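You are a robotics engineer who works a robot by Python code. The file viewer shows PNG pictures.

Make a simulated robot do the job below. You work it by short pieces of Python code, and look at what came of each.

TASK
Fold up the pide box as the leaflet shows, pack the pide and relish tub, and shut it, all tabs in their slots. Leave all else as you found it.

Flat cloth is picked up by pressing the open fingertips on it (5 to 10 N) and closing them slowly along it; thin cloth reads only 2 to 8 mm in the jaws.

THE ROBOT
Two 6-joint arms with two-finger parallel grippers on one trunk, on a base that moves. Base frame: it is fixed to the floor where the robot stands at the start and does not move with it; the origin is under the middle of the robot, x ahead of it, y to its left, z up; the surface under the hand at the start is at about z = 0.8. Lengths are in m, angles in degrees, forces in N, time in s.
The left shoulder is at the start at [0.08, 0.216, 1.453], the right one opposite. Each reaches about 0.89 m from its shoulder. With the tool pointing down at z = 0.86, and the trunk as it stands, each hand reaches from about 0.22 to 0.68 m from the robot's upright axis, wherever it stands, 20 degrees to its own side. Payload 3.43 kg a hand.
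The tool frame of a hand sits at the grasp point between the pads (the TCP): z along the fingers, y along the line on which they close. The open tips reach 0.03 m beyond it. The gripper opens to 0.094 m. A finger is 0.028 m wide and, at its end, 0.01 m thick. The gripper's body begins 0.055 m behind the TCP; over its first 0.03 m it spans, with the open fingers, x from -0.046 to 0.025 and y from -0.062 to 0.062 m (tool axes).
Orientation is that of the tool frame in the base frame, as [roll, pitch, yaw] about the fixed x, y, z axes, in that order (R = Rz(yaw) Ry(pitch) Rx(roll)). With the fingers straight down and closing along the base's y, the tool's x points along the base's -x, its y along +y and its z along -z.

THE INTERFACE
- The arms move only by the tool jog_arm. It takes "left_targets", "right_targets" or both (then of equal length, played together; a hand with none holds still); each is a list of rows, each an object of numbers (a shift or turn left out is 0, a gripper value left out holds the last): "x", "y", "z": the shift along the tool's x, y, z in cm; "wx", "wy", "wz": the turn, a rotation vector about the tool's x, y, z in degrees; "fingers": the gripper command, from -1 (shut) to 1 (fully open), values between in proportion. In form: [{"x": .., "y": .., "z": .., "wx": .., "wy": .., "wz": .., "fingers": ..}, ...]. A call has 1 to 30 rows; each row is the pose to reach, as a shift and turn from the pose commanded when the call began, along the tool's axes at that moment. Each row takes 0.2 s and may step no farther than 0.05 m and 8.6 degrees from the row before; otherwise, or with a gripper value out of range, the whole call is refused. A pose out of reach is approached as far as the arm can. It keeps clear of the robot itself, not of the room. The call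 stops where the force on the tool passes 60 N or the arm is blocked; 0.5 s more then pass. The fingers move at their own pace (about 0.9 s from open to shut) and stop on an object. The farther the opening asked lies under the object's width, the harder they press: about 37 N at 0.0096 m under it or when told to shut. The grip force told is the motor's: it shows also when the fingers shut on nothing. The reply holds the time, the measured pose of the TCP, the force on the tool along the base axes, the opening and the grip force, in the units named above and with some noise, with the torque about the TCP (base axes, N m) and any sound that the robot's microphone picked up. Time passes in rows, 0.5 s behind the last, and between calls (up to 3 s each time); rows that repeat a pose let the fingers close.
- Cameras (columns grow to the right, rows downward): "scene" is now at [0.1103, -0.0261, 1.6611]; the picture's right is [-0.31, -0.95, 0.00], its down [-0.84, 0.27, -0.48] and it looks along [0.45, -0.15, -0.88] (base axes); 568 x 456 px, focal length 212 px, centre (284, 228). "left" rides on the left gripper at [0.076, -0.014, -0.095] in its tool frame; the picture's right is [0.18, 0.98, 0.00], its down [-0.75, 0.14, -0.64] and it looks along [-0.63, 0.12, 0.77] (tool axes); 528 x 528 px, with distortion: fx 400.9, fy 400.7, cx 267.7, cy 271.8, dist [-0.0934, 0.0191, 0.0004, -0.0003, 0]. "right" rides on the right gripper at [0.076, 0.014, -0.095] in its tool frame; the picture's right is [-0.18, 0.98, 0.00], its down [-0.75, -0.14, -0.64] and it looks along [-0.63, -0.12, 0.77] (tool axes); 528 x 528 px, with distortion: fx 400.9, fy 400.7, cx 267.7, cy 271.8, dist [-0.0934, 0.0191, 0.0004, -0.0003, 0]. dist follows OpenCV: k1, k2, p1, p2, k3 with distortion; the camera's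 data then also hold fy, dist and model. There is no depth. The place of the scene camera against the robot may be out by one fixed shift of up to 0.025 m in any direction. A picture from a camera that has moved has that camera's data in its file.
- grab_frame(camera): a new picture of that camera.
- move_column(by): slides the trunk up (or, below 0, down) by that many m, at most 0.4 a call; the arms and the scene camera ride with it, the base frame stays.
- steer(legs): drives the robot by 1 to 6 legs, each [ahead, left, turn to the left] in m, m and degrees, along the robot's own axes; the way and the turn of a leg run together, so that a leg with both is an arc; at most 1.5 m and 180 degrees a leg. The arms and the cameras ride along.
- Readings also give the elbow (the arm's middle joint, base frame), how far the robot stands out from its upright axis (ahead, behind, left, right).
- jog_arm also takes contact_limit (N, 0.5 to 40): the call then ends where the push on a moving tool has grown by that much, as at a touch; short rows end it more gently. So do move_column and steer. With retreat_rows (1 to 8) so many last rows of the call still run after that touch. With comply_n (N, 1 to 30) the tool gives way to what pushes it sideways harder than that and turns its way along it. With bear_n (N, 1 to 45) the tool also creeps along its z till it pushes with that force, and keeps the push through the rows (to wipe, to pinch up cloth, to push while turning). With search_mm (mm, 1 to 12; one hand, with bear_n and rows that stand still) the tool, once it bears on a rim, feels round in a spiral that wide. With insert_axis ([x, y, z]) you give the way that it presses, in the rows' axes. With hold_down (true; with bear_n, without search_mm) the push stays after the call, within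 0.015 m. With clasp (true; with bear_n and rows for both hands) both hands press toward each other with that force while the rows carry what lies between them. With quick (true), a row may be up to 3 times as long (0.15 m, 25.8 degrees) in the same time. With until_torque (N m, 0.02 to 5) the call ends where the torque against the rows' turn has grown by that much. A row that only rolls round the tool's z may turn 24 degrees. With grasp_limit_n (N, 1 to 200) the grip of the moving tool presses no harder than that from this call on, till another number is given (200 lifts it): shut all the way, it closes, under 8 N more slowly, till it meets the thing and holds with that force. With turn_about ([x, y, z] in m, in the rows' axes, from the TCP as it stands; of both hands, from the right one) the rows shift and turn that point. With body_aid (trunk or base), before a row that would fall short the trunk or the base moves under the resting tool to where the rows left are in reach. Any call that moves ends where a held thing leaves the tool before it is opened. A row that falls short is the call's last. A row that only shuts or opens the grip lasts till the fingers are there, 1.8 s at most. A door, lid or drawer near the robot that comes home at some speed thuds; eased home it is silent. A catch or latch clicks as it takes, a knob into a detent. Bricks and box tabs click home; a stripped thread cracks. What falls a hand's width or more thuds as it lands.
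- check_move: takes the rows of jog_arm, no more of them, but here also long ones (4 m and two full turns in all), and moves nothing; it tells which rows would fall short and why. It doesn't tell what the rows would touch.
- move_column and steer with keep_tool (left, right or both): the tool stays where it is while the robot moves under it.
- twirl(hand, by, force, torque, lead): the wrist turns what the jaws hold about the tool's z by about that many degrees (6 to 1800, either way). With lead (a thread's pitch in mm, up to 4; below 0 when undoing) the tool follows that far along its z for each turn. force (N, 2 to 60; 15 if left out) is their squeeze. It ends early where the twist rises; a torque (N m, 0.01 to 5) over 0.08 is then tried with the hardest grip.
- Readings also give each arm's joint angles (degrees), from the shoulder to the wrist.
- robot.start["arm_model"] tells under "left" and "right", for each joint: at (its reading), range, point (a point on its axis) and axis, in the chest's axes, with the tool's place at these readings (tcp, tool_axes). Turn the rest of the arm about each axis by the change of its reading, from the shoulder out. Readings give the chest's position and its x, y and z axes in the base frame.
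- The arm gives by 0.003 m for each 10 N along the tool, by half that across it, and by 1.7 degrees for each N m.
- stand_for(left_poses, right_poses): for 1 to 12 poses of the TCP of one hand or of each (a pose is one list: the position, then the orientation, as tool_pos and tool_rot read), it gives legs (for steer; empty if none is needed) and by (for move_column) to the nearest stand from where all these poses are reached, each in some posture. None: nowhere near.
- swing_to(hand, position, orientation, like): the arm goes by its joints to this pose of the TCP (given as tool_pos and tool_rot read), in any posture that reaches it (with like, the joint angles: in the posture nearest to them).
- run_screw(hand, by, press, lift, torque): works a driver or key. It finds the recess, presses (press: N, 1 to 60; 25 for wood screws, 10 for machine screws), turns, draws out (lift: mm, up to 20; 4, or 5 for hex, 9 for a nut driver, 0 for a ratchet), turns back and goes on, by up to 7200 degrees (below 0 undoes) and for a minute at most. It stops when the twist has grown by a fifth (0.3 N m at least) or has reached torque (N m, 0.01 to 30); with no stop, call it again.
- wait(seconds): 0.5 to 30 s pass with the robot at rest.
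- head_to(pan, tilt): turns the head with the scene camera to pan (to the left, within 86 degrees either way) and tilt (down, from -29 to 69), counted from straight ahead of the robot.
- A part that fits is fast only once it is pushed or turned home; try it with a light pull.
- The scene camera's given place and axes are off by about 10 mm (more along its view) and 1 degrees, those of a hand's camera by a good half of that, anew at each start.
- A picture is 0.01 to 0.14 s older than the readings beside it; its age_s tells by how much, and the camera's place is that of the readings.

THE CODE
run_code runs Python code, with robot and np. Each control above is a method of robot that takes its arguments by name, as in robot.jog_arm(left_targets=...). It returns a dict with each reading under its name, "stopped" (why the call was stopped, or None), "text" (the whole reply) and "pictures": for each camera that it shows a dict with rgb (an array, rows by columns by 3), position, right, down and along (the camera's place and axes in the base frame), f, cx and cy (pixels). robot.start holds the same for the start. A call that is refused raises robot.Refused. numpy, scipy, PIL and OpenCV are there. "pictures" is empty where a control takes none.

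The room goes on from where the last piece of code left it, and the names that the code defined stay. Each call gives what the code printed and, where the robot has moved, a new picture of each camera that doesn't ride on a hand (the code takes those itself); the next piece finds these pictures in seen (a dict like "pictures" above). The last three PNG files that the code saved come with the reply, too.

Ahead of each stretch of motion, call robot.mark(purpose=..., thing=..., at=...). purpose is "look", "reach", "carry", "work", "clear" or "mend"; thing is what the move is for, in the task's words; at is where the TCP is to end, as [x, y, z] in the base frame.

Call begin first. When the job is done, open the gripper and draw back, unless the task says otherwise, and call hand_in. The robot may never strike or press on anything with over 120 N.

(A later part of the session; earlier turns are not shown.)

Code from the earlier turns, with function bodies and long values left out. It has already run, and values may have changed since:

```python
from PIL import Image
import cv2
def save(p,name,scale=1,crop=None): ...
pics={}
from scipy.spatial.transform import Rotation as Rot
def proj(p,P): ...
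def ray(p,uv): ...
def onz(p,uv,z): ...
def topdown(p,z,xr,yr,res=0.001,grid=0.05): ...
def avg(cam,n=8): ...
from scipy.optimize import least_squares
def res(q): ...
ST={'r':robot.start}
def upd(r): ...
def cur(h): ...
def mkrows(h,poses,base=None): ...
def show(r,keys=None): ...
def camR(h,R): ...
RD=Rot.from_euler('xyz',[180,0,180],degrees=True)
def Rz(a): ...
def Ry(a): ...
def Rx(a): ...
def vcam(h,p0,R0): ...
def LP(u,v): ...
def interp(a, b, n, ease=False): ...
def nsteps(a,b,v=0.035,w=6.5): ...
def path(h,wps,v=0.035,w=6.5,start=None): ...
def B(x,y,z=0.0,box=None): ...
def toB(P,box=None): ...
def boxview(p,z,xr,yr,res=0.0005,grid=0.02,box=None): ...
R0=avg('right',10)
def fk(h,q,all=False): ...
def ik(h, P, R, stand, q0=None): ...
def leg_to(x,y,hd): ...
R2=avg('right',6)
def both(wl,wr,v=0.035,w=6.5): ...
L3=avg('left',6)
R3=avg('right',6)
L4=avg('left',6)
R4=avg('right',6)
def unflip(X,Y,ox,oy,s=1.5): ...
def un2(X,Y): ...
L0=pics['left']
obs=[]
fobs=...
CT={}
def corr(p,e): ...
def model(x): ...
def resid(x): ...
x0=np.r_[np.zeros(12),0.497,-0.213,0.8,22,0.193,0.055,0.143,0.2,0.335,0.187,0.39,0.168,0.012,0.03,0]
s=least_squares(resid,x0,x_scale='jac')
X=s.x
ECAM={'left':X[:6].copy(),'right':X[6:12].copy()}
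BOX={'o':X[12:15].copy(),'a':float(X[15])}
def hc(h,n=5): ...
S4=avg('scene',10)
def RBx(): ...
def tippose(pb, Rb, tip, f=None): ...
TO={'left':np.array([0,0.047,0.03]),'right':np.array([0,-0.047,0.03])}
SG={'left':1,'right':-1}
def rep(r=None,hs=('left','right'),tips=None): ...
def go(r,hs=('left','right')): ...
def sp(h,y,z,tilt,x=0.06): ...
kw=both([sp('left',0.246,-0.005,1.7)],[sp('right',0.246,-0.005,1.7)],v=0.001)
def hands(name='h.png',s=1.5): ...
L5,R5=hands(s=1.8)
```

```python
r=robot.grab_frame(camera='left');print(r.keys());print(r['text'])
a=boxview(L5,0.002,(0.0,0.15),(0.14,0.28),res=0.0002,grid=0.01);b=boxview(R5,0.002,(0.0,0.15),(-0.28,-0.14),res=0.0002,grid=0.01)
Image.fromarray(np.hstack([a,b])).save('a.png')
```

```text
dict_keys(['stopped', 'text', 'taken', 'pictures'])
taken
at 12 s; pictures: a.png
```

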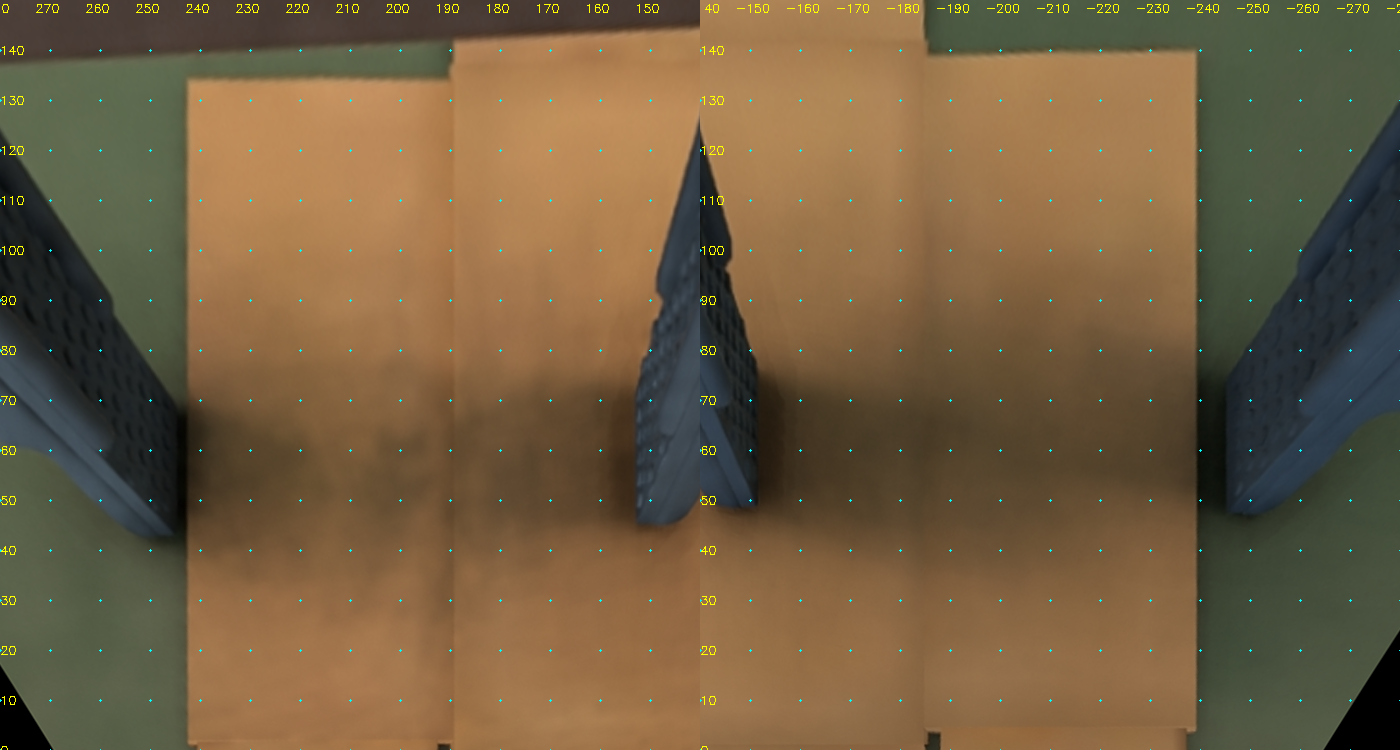

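```python
def rel(h,dbs,fs=None,Rs=None):
    # rows as shifts (box frame, m) from the commanded pose
    p0,R0=cur(h);poses=[]
    for i,d in enumerate(dbs):
        poses.append((p0+RBx().apply(d),R0 if Rs is None else RBx()*Rs[i]*RBx().inv()*R0,None if fs is None else fs[i]))
    return mkrows(h,poses)
go(robot.jog_arm(left_targets=rel('left',[(0,0,-0.0007*i) for i in range(1,10)]),contact_limit=3))
go(robot.wait(seconds=0.5))
```

```text
t 13.1 stopped: stopped in row 4 (left hand): the force on the tool changed by as much as was asked; the commanded pose now lies on the row's line, as far along as the tool got
left tcp [ 59.8 199.6  32.6] tip+ [ 59.8 245.8   1.2] tip- [ 59.9 151.7   4. ] rot [-1.7  0.   0.1] Fb [0.4 0.8 1.3] Tb [ 0.05 -0.02  0.03] op 0.0941 gf 0.0
right tcp [  60.9 -199.5   33.2] tip+ [  60.8 -151.4    4.8] tip- [  60.8 -245.6    1.6] rot [1.9 0.1 0.1] Fb [ 0.2 -0.1  1.3] Tb [-0.05  0.    0.04] op 0.0942 gf 0.1
  > stopped in row 4 (left hand): the force on the tool changed by as much as was asked; the commanded pose now lies on the row's line, as far along as the tool got
t 13.6 stopped: None
left tcp [ 59.8 199.6  32.7] tip+ [ 59.7 245.7   1.2] tip- [ 59.8 151.7   4.2] rot [-1.8  0.1  0.1] Fb [0.2 0.7 1.6] Tb [ 0.05 -0.01  0.04] op 0.0941 gf 0.0
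right tcp [  60.9 -199.5   33.2] tip+ [  60.8 -151.4    4.8] tip- [  60.8 -245.6    1.6] rot [1.9 0.1 0.1] Fb [-0.2  1.2  0.8] Tb [-0.04 -0.02 -0.04] op 0.0942 gf 0.0
at 14 s; pictures: scene
```

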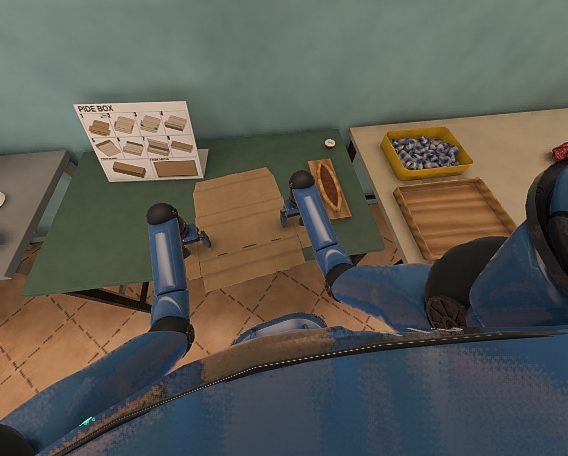

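```python
robot.mark(purpose='work',thing='pide box side walls',at=B(0.06,0.135,0.06).tolist())
n=9
go(robot.jog_arm(left_targets=rel('left',[(0,-0.0008*i,0) for i in range(1,n+1)]),right_targets=rel('right',[(0,0.0011*i,0) for i in range(1,n+1)]),contact_limit=5.5))
L5,R5=hands(s=1.8)
```

```text
t 15.7 stopped: stopped in row 8 (left hand): the force on the tool changed by as much as was asked; the commanded pose now lies on the row's line, as far along as the tool got
left tcp [ 60.1 196.2  33.4] tip+ [ 59.9 242.3   1.9] tip- [ 60.  148.2   4.9] rot [-1.8  0.2  0.1] Fb [-0.1  1.2  1. ] Tb [ 0.04 -0.01  0.01] op 0.0941 gf 0.1
right tcp [  60.2 -194.6   32.7] tip+ [  60.1 -146.6    4.3] tip- [  60.3 -240.7    1.1] rot [1.9 0.  0.2] Fb [-0.2 -1.1  0.7] Tb [-0.06  0.    0.  ] op 0.0942 gf 0.1
  > stopped in row 8 (left hand): the force on the tool changed by as much as was asked; the commanded pose now lies on the row's line, as far along as the tool got
at 16 s; pictures: scene, h.png
```

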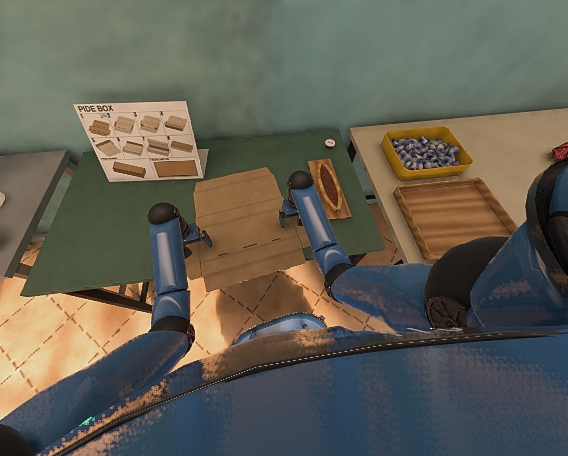

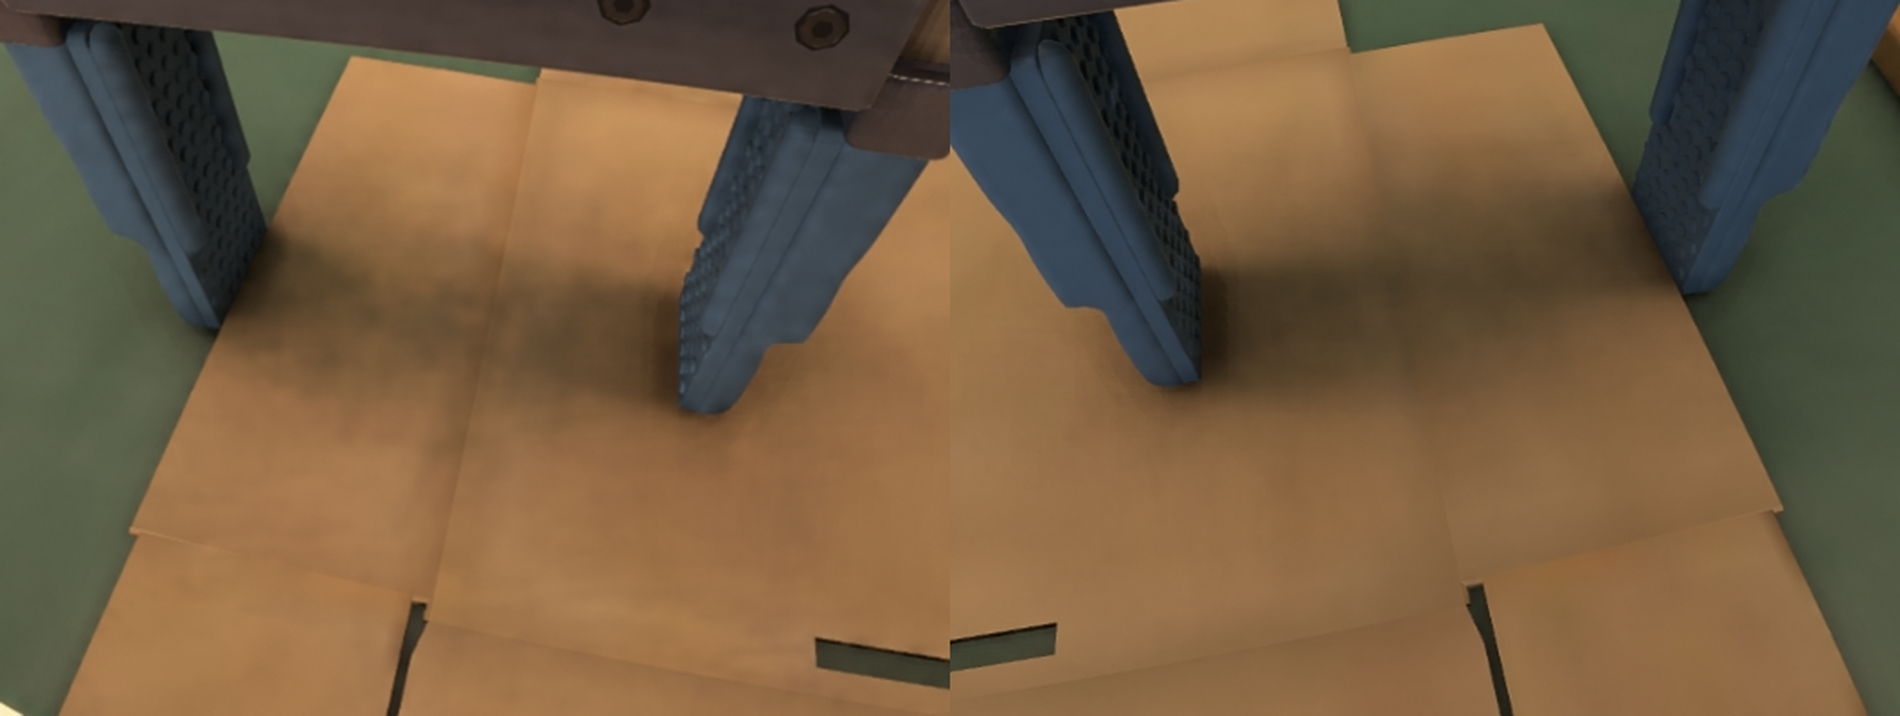

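```python
H=0.054
def arc(th,pre): 
    t=np.radians(th);return H*(1-np.cos(t))+pre,H*np.sin(t)
seq=[(0,0.0009),(2,0.0012),(6,0.0012),(11,0.0012),(17,0.0012),(23,0.0012),(29,0.0012),(35,0.0012)]
d=[arc(*q) for q in seq]
go(robot.jog_arm(left_targets=rel('left',[(0,-a,b) for a,b in d]),right_targets=rel('right',[(0,a,b) for a,b in d])))
L6,R6=hands(s=1.8)
```

```text
t 17.6 stopped: None
left tcp [ 58.5 183.6  63.6] tip+ [ 58.4 229.7  32.1] tip- [ 58.5 135.6  35.1] rot [-1.8  0.1  0.1] Fb [-0.2 -1.1  0.8] Tb [0.01 0.01 0.01] op 0.0941 gf 0.2
right tcp [  60.6 -184.4   64.4] tip+ [  60.4 -136.3   36. ] tip- [  60.7 -230.5   32.8] rot [1.9 0.  0.2] Fb [-0.6  0.  -0.4] Tb [-0.01  0.01  0.04] op 0.0942 gf 0.1
at 18 s; pictures: scene, h.png
```

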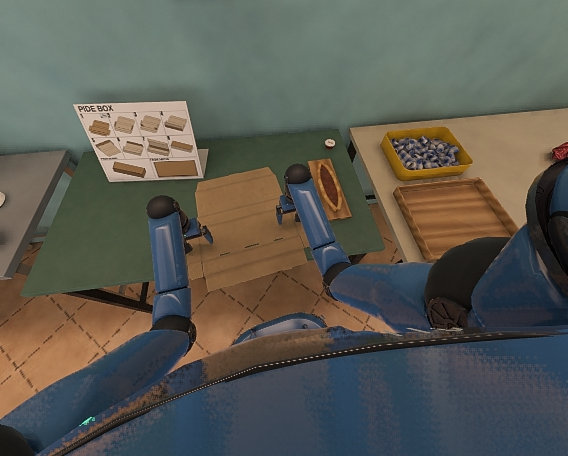

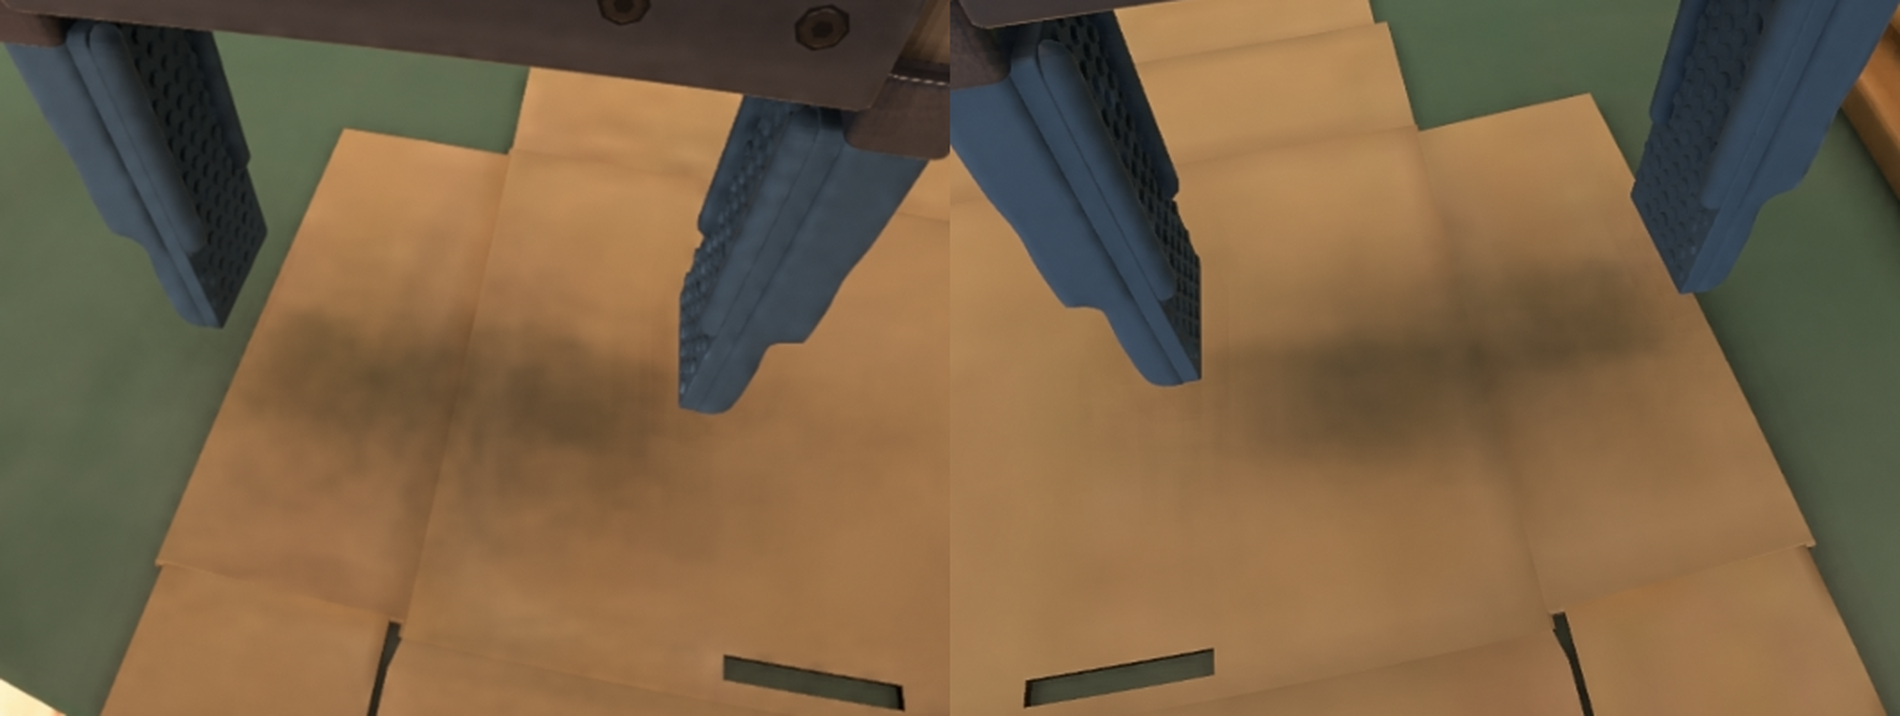

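```python
L6=hc('left',8);R6=hc('right',8)
a=boxview(L6,0.0,(-0.01,0.2),(0.08,0.26),res=0.00022,grid=0.01);b=boxview(R6,0.0,(-0.01,0.2),(-0.26,-0.08),res=0.00022,grid=0.01)
Image.fromarray(np.hstack([a,b])).save('a.png')
# fingertip close-ups
im=Image.fromarray(L5['rgb'][::-1,::-1]).crop((70,230,190,350)).resize((840,840),Image.BICUBIC)
im2=Image.fromarray(R5['rgb'][::-1,::-1]).crop((350,210,470,330)).resize((840,840),Image.BICUBIC)
Image.fromarray(np.hstack([np.array(im),np.array(im2)])).save('b.png')
```

```text
at 18 s; pictures: a.png, b.png
```

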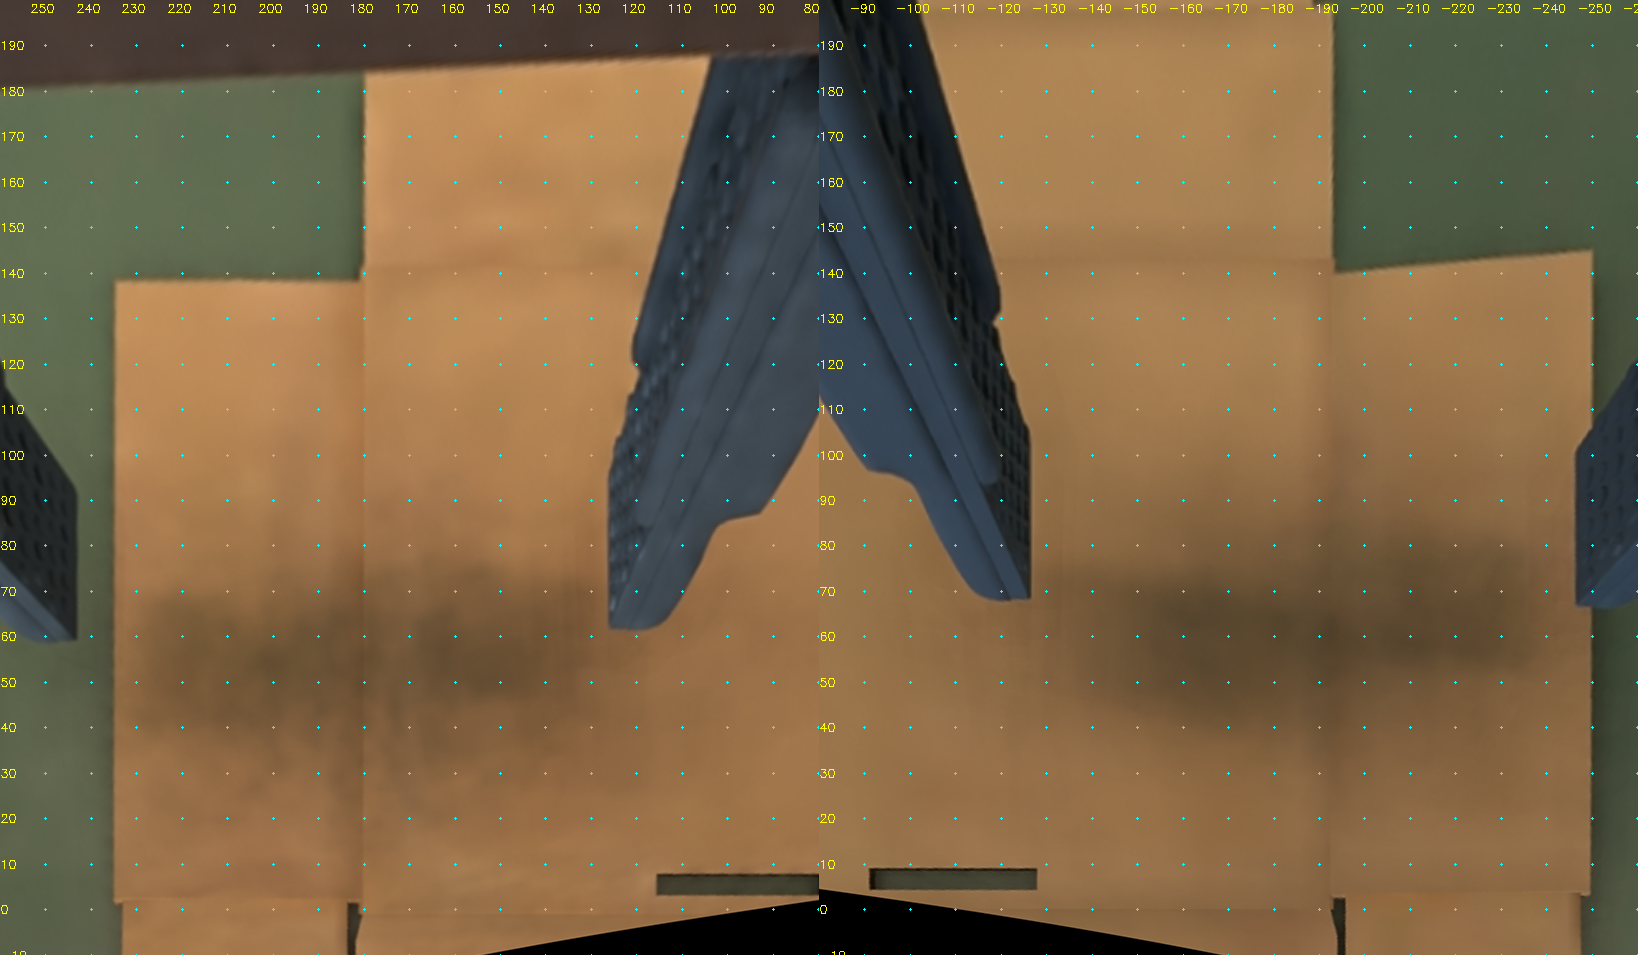

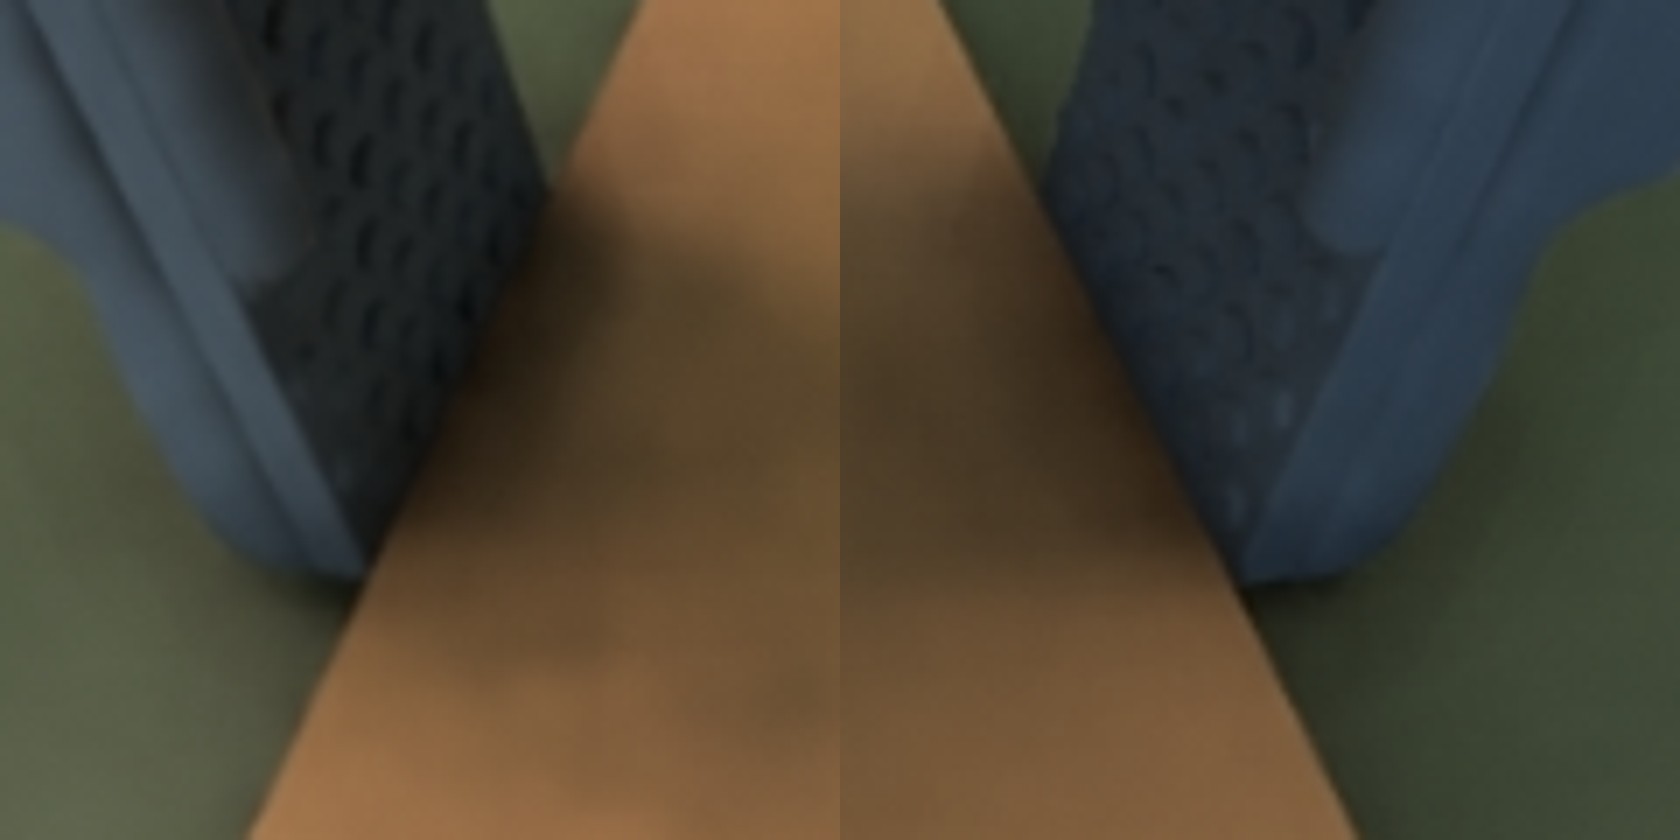

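```python
def uncorr(p,e):
    M2=np.stack([p['right'],p['down'],p['along']],1);M=M2@Rot.from_rotvec(e[3:6]).as_matrix().T
    q=dict(p);q['position']=p['position']-M@e[:3];q['right'],q['down'],q['along']=M[:,0],M[:,1],M[:,2];return q
L5r,R5r,L6r,R6r=uncorr(L5,ECAM['left']),uncorr(R5,ECAM['right']),uncorr(L6,ECAM['left']),uncorr(R6,ECAM['right'])
def uf18(X,Y,ox): return [527-((X-ox+0.5)/1.8-0.5),527-(130+(Y+0.5)/1.8-0.5)]
obs2=list(obs)
for k,(X_,Y_) in dict(A=(351.5,56.5),B=(534,84.5),E=(130,529)).items(): obs2.append(('left',L5r,k,1,uf18(X_,Y_,0)))
for k,(X_,Y_) in dict(A=(1543,23.5),B=(1351,53),E=(1783,510)).items(): obs2.append(('right',R5r,k,-1,uf18(X_,Y_,950.4)))
def resid2(x):
    E={'left':x[:6],'right':x[6:12]};box,pts=model(x);r=[]
    for h,p,k,sg,uv in obs2:
        r+=list((proj(corr(p,E[h]),B(pts[k][0],sg*pts[k][1],0,box))[0]-uv)/1.0)
    for h,sy,sx,uv in fobs:
        r+=list((proj(corr(CT[h],E[h]),[x[26]+sx*x[24],sy*0.047,x[25]])[0]-uv)/1.5)
    for e in E.values(): r+=list(e[:3]/0.005)+list(e[3:]/np.radians(0.6))
    r+=[(x[25]-0.03)/0.003,x[26]/0.0005,(x[14]-0.8022)/0.0003]
    return np.array(r)
s=least_squares(resid2,X,x_scale='jac');X2=s.x
print(X2[:3],np.degrees(X2[3:6]),X2[6:9],np.degrees(X2[9:12]));print(X2[12:]);print(s.fun.round(1),s.cost)
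```

```text
[-0.0031  0.0007 -0.0082] [ 0.2064  0.1372 -0.4818] [ 0.0016 -0.007  -0.0004] [0.3523 0.6422 0.7717]
[ 0.4907 -0.2135  0.8022 21.9955  0.1876  0.0539  0.1398  0.1985  0.3312  0.1827  0.3841  0.1648  0.0133  0.0272 -0.0005]
[-0.7  0.  -1.  -0.5  0.3 -0.2  0.3 -0.1 -0.7 -0.5  1.6 -0.1  1.3 -0.1  0.6  0.1  0.5 -0.1  1.  -1.2 -0.  -0.4  0.3 -0.4  0.3 -0.2  1.8 -0.   0.7  0.9  2.3
  1.   0.6  0.9  0.2  0.4  0.8  2.5 -0.4 -0.2 -0.6 -0.3  1.1  0.1  0.2  0.   0.1  0.3 -1.  -0.4 -1.6 -0.6 -0.9 -0.3 -0.8  0.9 -1.6  0.4 -0.3 -0.8 -0.4  0.8
 -1.   1.2 -0.1  0.1  0.3 -0.9 -0.2 -0.9 -2.  -1.5  0.3 -0.9  0.1 -0.2 -0.1 -0.8  0.9  0.4 -0.2  0.4 -0.2  0.1 -0.6  0.1 -1.6  0.3  0.2 -0.8  0.3 -1.4 -0.1
  0.6  1.1  1.3 -0.9 -0.9 -0.1] 32.95980198328284
at 18 s; pictures: none, as the robot has not moved
```

```python
ECAM={'left':X2[:6].copy(),'right':X2[6:12].copy()}
BOX={'o':np.array([X2[12],X2[13],0.8004]),'a':float(X2[15])}
BOX['o']=B(0,-0.0066,0)
L6=hc('left',5);R6=hc('right',5)
a=boxview(L6,0.002,(-0.01,0.16),(0.08,0.26),res=0.00025,grid=0.01);b=boxview(R6,0.002,(-0.01,0.16),(-0.26,-0.08),res=0.00025,grid=0.01)
Image.fromarray(np.hstack([a,b])).save('a.png')
rep()
```

```text
left tcp [ 58.7 189.6  62.5] tip+ [ 58.7 235.6  31. ] tip- [ 58.6 141.6  34. ] rot [-1.8  0.1 -0.1] Fb [-0.2 -1.1  0.8] Tb [0.01 0.01 0.01] op 0.0941 gf 0.2
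right tcp [  59.7 -178.4   63.3] tip+ [  59.7 -130.4   34.9] tip- [  59.7 -224.5   31.8] rot [1.9 0.  0. ] Fb [-0.6  0.  -0.4] Tb [-0.01  0.01  0.04] op 0.0942 gf 0.1
at 18 s; pictures: a.png
```

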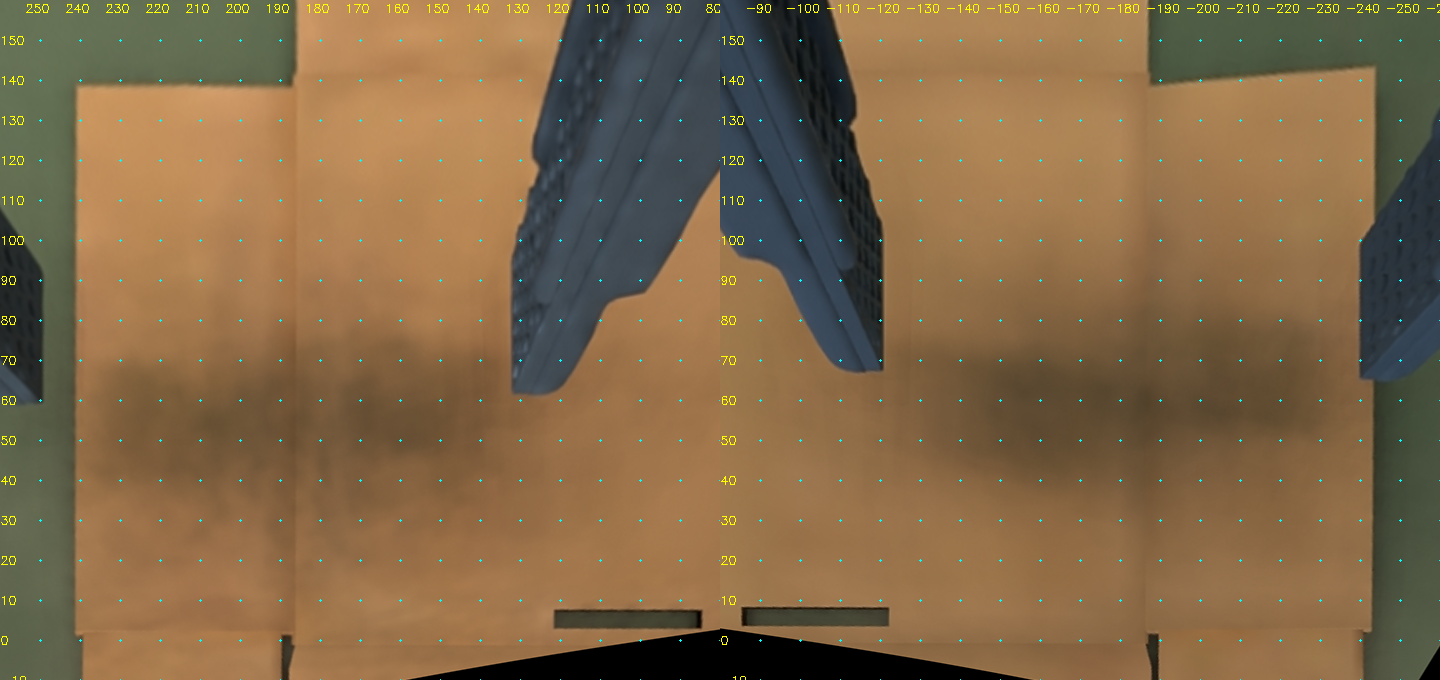

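```python
robot.mark(purpose='mend',thing='pide box right side wall',at=sp('right',0.245,0.001,5)[0].tolist())
kw=both([sp('left',0.243,0.014,0.6),sp('left',0.2425,0.003,0.6),sp('left',0.2425,-0.003,0.6)],
        [sp('right',0.247,0.018,4),sp('right',0.246,0.004,5),sp('right',0.245,0.0012,5)],v=0.012)
go(robot.jog_arm(**kw))
def wallpose(h,th,beta,rad,up,pre=0.0,x=0.06,yc=0.1875,f=1):
    t=np.radians(th);s=SG[h]
    y=yc+rad*np.cos(t)+0.001*np.sin(t)-pre; z=0.001+rad*np.sin(t)-0.001*np.cos(t)
    return tippose((x,s*y,z),Rx(-s*beta),TO[h]-np.array([0,0,up]),f)
ps=[wallpose('right',5.5,5,0.054,0.0042,0.0),wallpose('right',6.5,5.5,0.054,0.0042,0.001)]
for th in [11,18,26,34,42,50,58,65,72]: ps.append(wallpose('right',th,5+13*th/72,0.054,0.0042,0.0013))
robot.mark(purpose='work',thing='pide box right side wall',at=wallpose('right',120,10,0.043,0)[0].tolist())
go(robot.jog_arm(right_targets=mkrows('right',ps)))
L7,R7=hands(s=1.8)
```

```text
t 19.2 stopped: None
left tcp [ 61.5 197.4  31.6] tip+ [ 61.8 243.9   0.9] tip- [ 61.5 149.9   2.3] rot [-0.8 -0.2 -0.2] Fb [0.2 1.3 6.7] Tb [-0.24  0.05 -0.06] op 0.094 gf 0.2
right tcp [  57.8 -200.2   35.9] tip+ [  57.9 -150.7   10. ] tip- [  58.  -244.6    2. ] rot [ 4.9 -0.2  0. ] Fb [0.6 0.4 0.5] Tb [-0.01 -0.01  0.01] op 0.0942 gf 0.0
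t 21.7 stopped: None
left tcp [ 61.8 197.6  31.9] tip+ [ 62.1 243.9   1.2] tip- [ 61.8 150.3   2.6] rot [-0.8 -0.2 -0.2] Fb [-0.3  3.   6.1] Tb [-0.2   0.06 -0.04] op 0.0936 gf 0.2
right tcp [  61.1 -168.4   90.3] tip+ [  61.2 -114.4   76. ] tip- [  61.  -204.2   47.4] rot [17.7  0.  -0.1] Fb [-0.4 -3.4  0.3] Tb [-0.14  0.02 -0.03] op 0.0942 gf 0.0
at 22 s; pictures: scene, h.png
```

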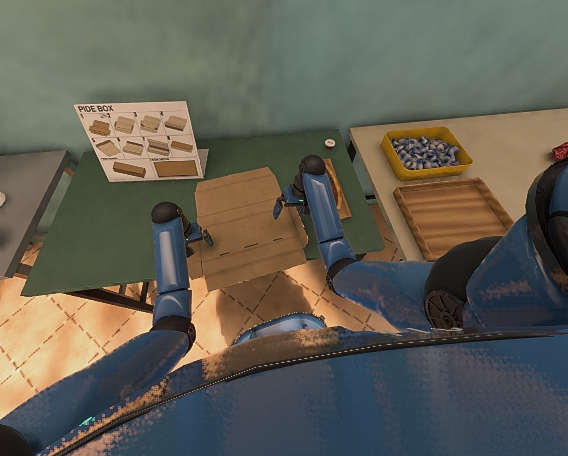

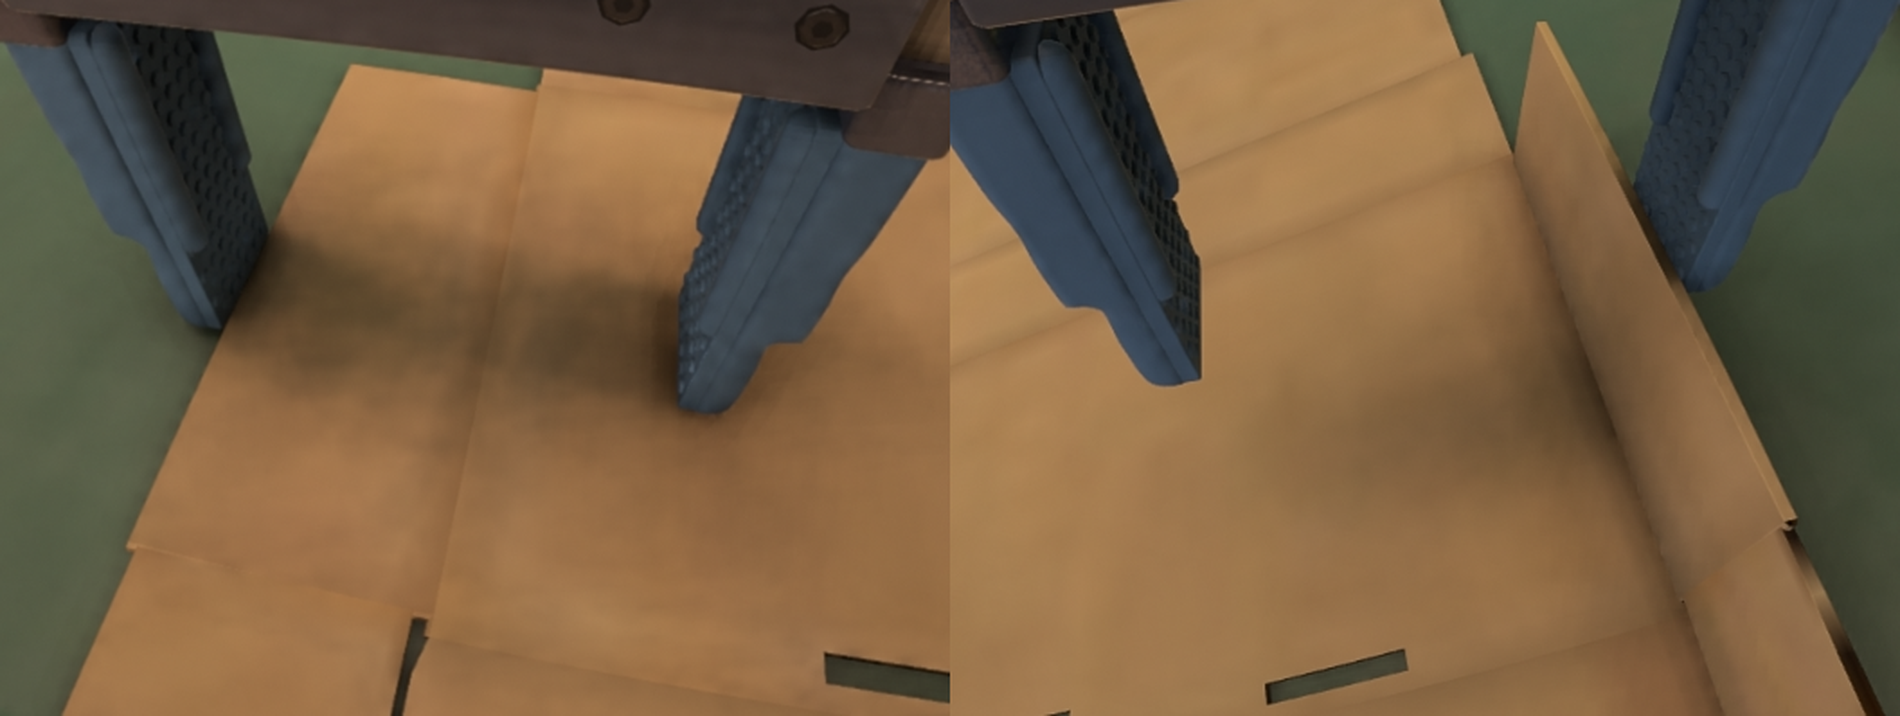

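```python
ps=[wallpose('right',th,b,rad,0,0.0) for th,b,rad in [(82,17,0.049),(92,15,0.048),(102,13,0.047),(112,11,0.046),(122,10,0.045)]]
go(robot.jog_arm(right_targets=mkrows('right',ps)))
R8=hc('right',3)
ps=[wallpose('right',th,b,rad,0,0.0) for th,b,rad in [(108,10,0.046),(92,10,0.047),(74,10,0.048)]]
go(robot.jog_arm(right_targets=mkrows('right',ps)))
R9=hc('right',3)
G=dict(hw=0.1875,W=0.142,H=0.054,ear=0.059,t=0.002,Hf=0.0555,top=0.0065,Hi=0.053,Hb=0.0565,Ll=0.1325,Lf=0.053)
def wire(sl=0,sr=0,el=0,er=0,f=0,t1=0,t2=0,bk=0,ld=0,fl=0):
    P={};hw=G['hw'];W=G['W'];z0=0.001
    P['base']=np.array([[0,-hw,z0],[0,hw,z0],[W,hw,z0],[W,-hw,z0]])
    for s,a,e,n in [(1,sl,el,'l'),(-1,sr,er,'r')]:
        a=np.radians(a);e=np.radians(e);u=np.array([0,s*np.cos(a),np.sin(a)]);nn=np.array([0,-s*np.sin(a),np.cos(a)]);o=np.array([0.003,s*hw,z0]);ex=np.array([1.,0,0])
        P['s'+n]=np.array([o,o+u*G['H'],o+u*G['H']+ex*0.137,o+ex*0.137])
        d=-ex*np.cos(e)+nn*np.sin(e)
        P['e'+n]=np.array([o+u*0.0025,o+u*0.0522,o+u*0.0522+d*0.04,o+u*0.042+d*G['ear'],o+u*0.0025+d*G['ear']])
    def chain(o,sx,parts):
        a=0
        for n,da,L,w0,w1 in parts:
            a+=np.radians(da);e=o+L*np.array([sx*np.cos(a),0,np.sin(a)]);ey=np.array([0,1.,0])
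            P[n]=np.array([o+ey*w0,e+ey*w1,e-ey*w1,o-ey*w0]);o=e
    chain(np.array([0,0,z0]),-1,[('f',f,G['Hf'],hw+.001,hw+.001),('top',t1,G['top'],0.184,0.184),('in',t2,G['Hi'],0.184,0.181)])
    chain(np.array([W,0,z0]),1,[('bk',bk,G['Hb'],hw,hw),('ld',ld,G['Ll'],0.1827,0.1827),('fl',fl,G['Lf'],0.178,0.165)])
    return P
def overlay(p,Ps,s=2,flip=True,keys=None,crop=None):
    im=np.array(Image.fromarray(p['rgb']).resize((p['rgb'].shape[1]*s,p['rgb'].shape[0]*s),Image.BICUBIC))
    cols=[(0,255,255),(255,0,255),(255,255,0),(0,255,0),(255,255,255)]
    if isinstance(Ps,dict): Ps=[Ps]
    for P,c in zip(Ps,cols):
        for k,Q in P.items():
            if keys and k not in keys: continue
            for i in range(len(Q)):
                seg=np.linspace(Q[i],Q[(i+1)%len(Q)],25);W_=BOX['o']+RBx().apply(seg)
                d=W_-p['position'];zz=d@p['along'];ok=(zz>0.02)&(np.linalg.norm(d,axis=1)<zz*(1.6 if 'dist' in p else 5))
                uv=(proj(p,W_)+.5)*s-.5
                for j in range(24):
                    if ok[j] and ok[j+1]: cv2.line(im,tuple((uv[j]*8).round().astype(int)),tuple((uv[j+1]*8).round().astype(int)),c,1,cv2.LINE_AA,3)
    if flip: im=im[::-1,::-1]
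    if crop: im=im[crop[1]*s:crop[3]*s,crop[0]*s:crop[2]*s]
    return np.ascontiguousarray(im)
a=overlay(R8,[wire(sr=115),wire(sr=125)],keys=['sr'],crop=(100,100,528,528));b=overlay(R9,[wire(sr=80),wire(sr=90),wire(sr=100)],keys=['sr'],crop=(100,100,528,528))
Image.fromarray(np.hstack([a,b])).save('a.png')
```

```text
t 23.2 stopped: None
left tcp [ 61.8 197.6  31.9] tip+ [ 62.1 243.9   1.2] tip- [ 61.8 150.3   2.6] rot [-0.8 -0.2 -0.2] Fb [-0.1  2.6  6.1] Tb [-0.19  0.02 -0.04] op 0.0936 gf 0.0
right tcp [  59.2 -121.5   77.7] tip+ [ 59.  -69.8  56.5] tip- [  59.4 -162.5   39.8] rot [10.2 -0.   0.2] Fb [ 1.6 -2.   2. ] Tb [-0.16 -0.02  0.02] op 0.0942 gf 0.1
t 24.2 stopped: None
left tcp [ 61.9 197.4  31.9] tip+ [ 62.1 243.9   1.2] tip- [ 61.9 150.1   2.6] rot [-0.8 -0.2 -0.1] Fb [-0.5  2.2  5.6] Tb [-0.22  0.09  0.02] op 0.0938 gf 0.1
right tcp [  61.1 -162.    85.9] tip+ [  60.9 -110.2   65.1] tip- [  61.2 -202.8   47.7] rot [10.6  0.1  0.2] Fb [-0.1 -0.3  0.2] Tb [-0.04  0.01  0.  ] op 0.0942 gf 0.0
at 24 s; pictures: scene, a.png
```

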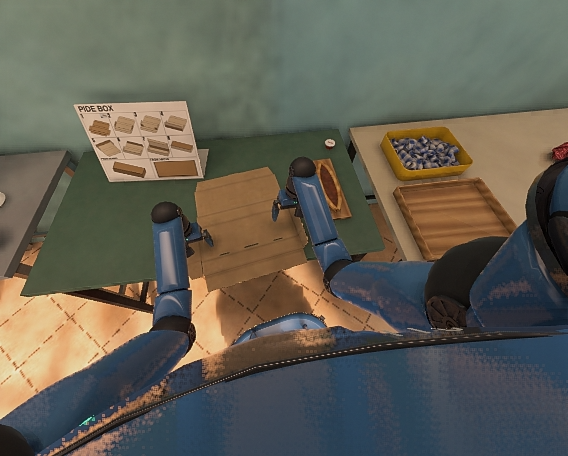

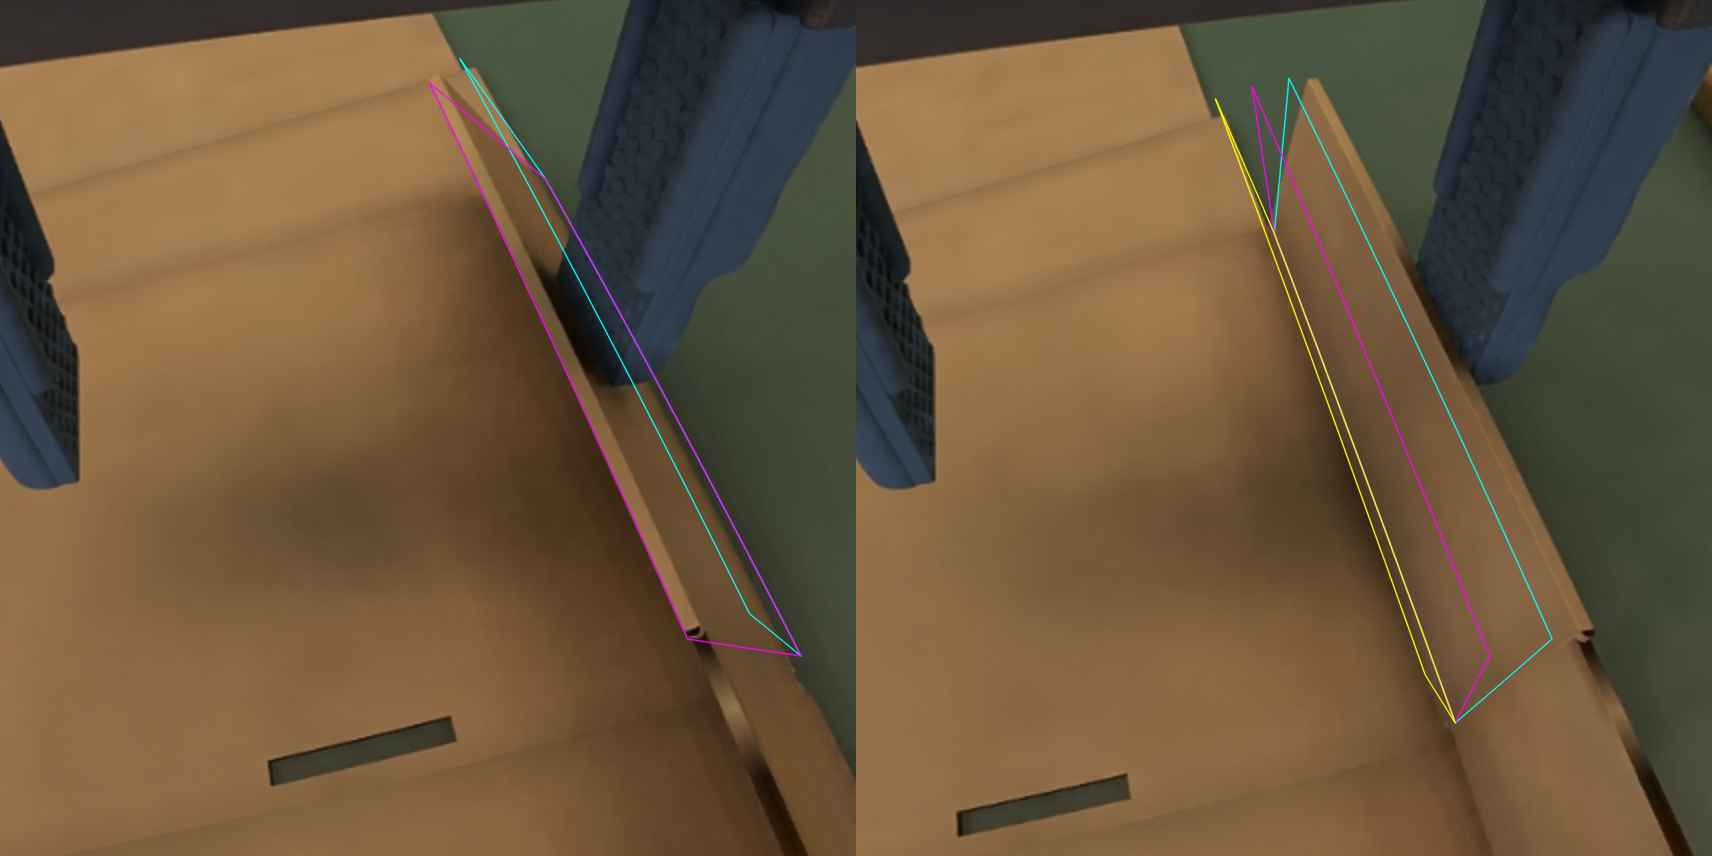

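```python
robot.mark(purpose='work',thing='pide box right side wall',at=wallpose('right',148,8,0.044,0)[0].tolist())
ps=[wallpose('right',th,b,rad,0,0.0) for th,b,rad in [(92,10,0.047),(110,10,0.046),(125,9,0.045),(138,8,0.045),(148,8,0.045),(148,8,0.045)]]
go(robot.jog_arm(right_targets=mkrows('right',ps)),['right'])
R8=hc('right',3)
ps=[wallpose('right',th,b,rad,0,0.0) for th,b,rad in [(134,8,0.046),(116,7,0.047),(96,6,0.049),(76,5,0.053)]]
go(robot.jog_arm(right_targets=mkrows('right',ps)),['right'])
R9=hc('right',3)
a=overlay(R8,[wire(sr=140),wire(sr=150)],keys=['sr'],crop=(100,100,528,528));b=overlay(R9,[wire(sr=80),wire(sr=90),wire(sr=100)],keys=['sr'],crop=(100,100,528,528))
Image.fromarray(np.hstack([a,b])).save('a.png')
```

```text
t 25.5 stopped: None
right tcp [  59.9 -110.    63.6] tip+ [ 60.1 -59.7  39.3] tip- [  59.6 -153.3   28.3] rot [ 6.7  0.1 -0.3] Fb [-0.6 -4.8  6.9] Tb [-0.44  0.06 -0.03] op 0.0942 gf 0.3
t 27.5 stopped: None
right tcp [  58.6 -154.2   82.5] tip+ [  58.5 -104.3   57.5] tip- [  58.6 -198.    47.8] rot [5.9 0.1 0.1] Fb [-0.  -0.9  0. ] Tb [-0.   -0.01  0.03] op 0.0942 gf 0.2
at 28 s; pictures: scene, a.png
```

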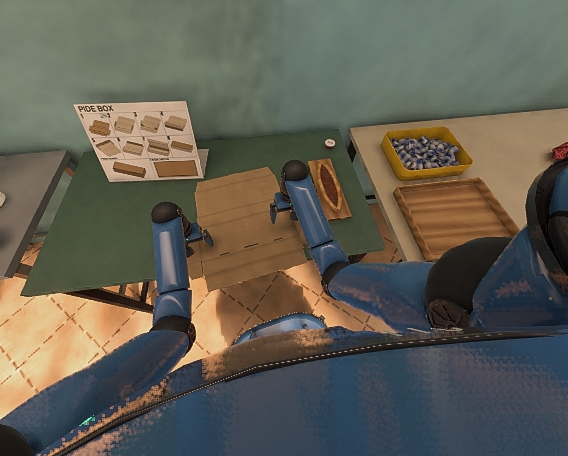

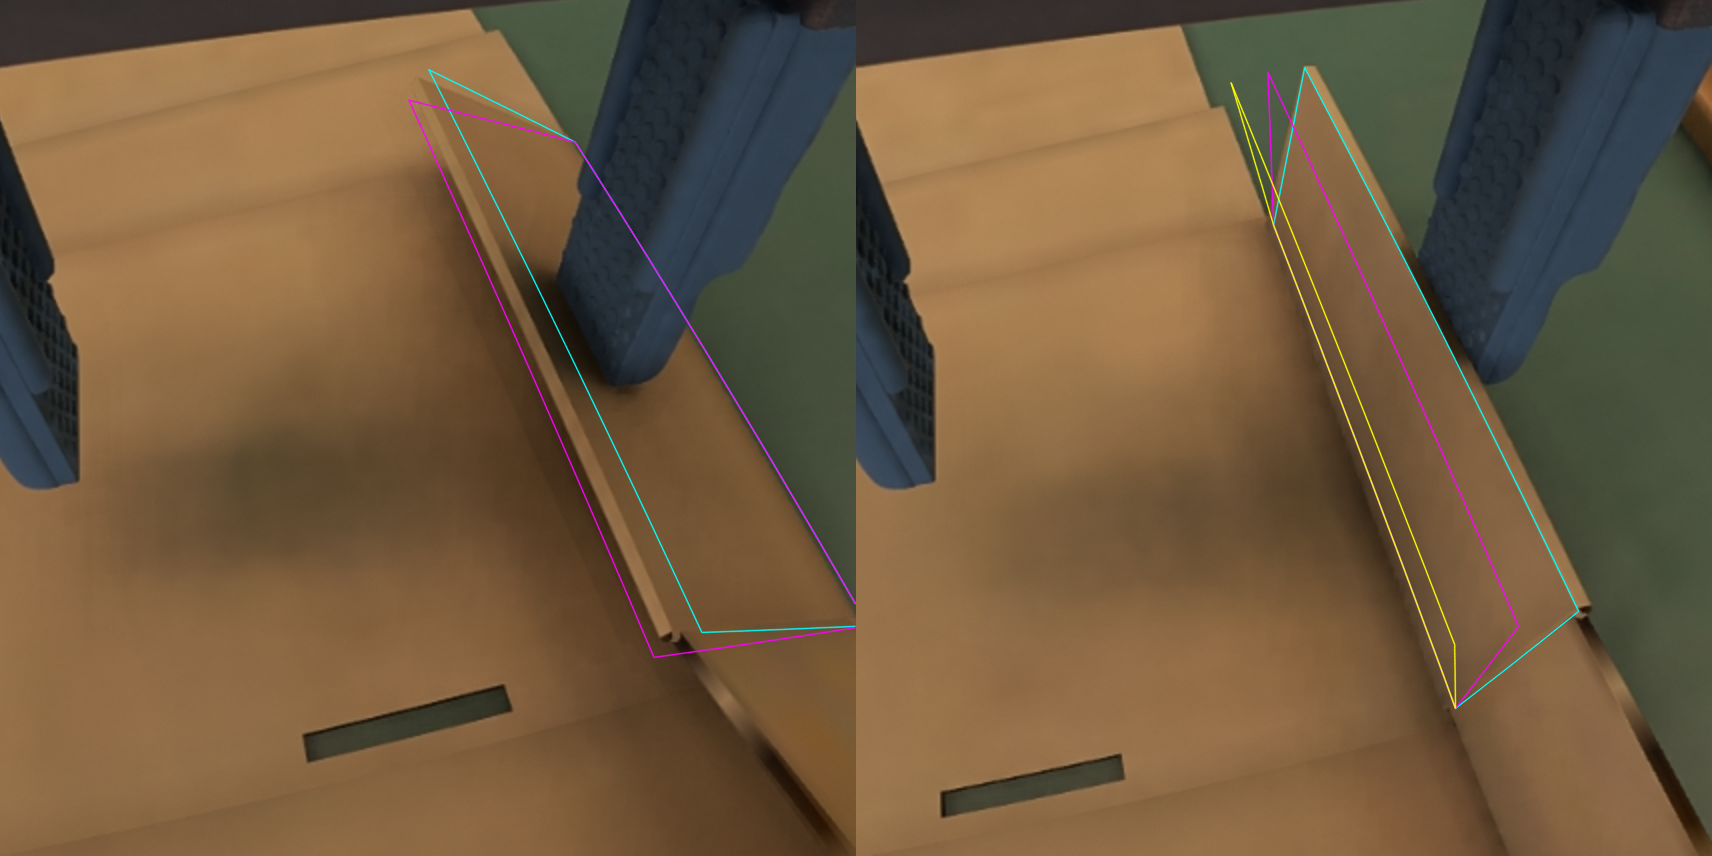

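```python
robot.mark(purpose='reach',thing='pide box base, to hold it',at=B(0.07,-0.04,0.03).tolist())
ps=[tippose((0.06,-0.204,0.056),Rx(4),TO['right'],1),tippose((0.06,-0.203,0.068),Rx(2),TO['right'],1)]
go(robot.jog_arm(right_targets=mkrows('right',ps)),['right'])
R9=hc('right',3)
b=overlay(R9,[wire(sr=60),wire(sr=70),wire(sr=80)],keys=['sr'],crop=(100,100,528,528))
Image.fromarray(b).save('a.png')
```

```text
t 28.4 stopped: None
right tcp [  61.  -157.2  100.5] tip+ [  60.9 -109.    72.4] tip- [  61.1 -203.1   68.6] rot [ 2.3 -0.1  0.1] Fb [0.4 0.5 0.4] Tb [0.   0.06 0.04] op 0.0942 gf 0.0
at 28 s; pictures: scene, a.png
```

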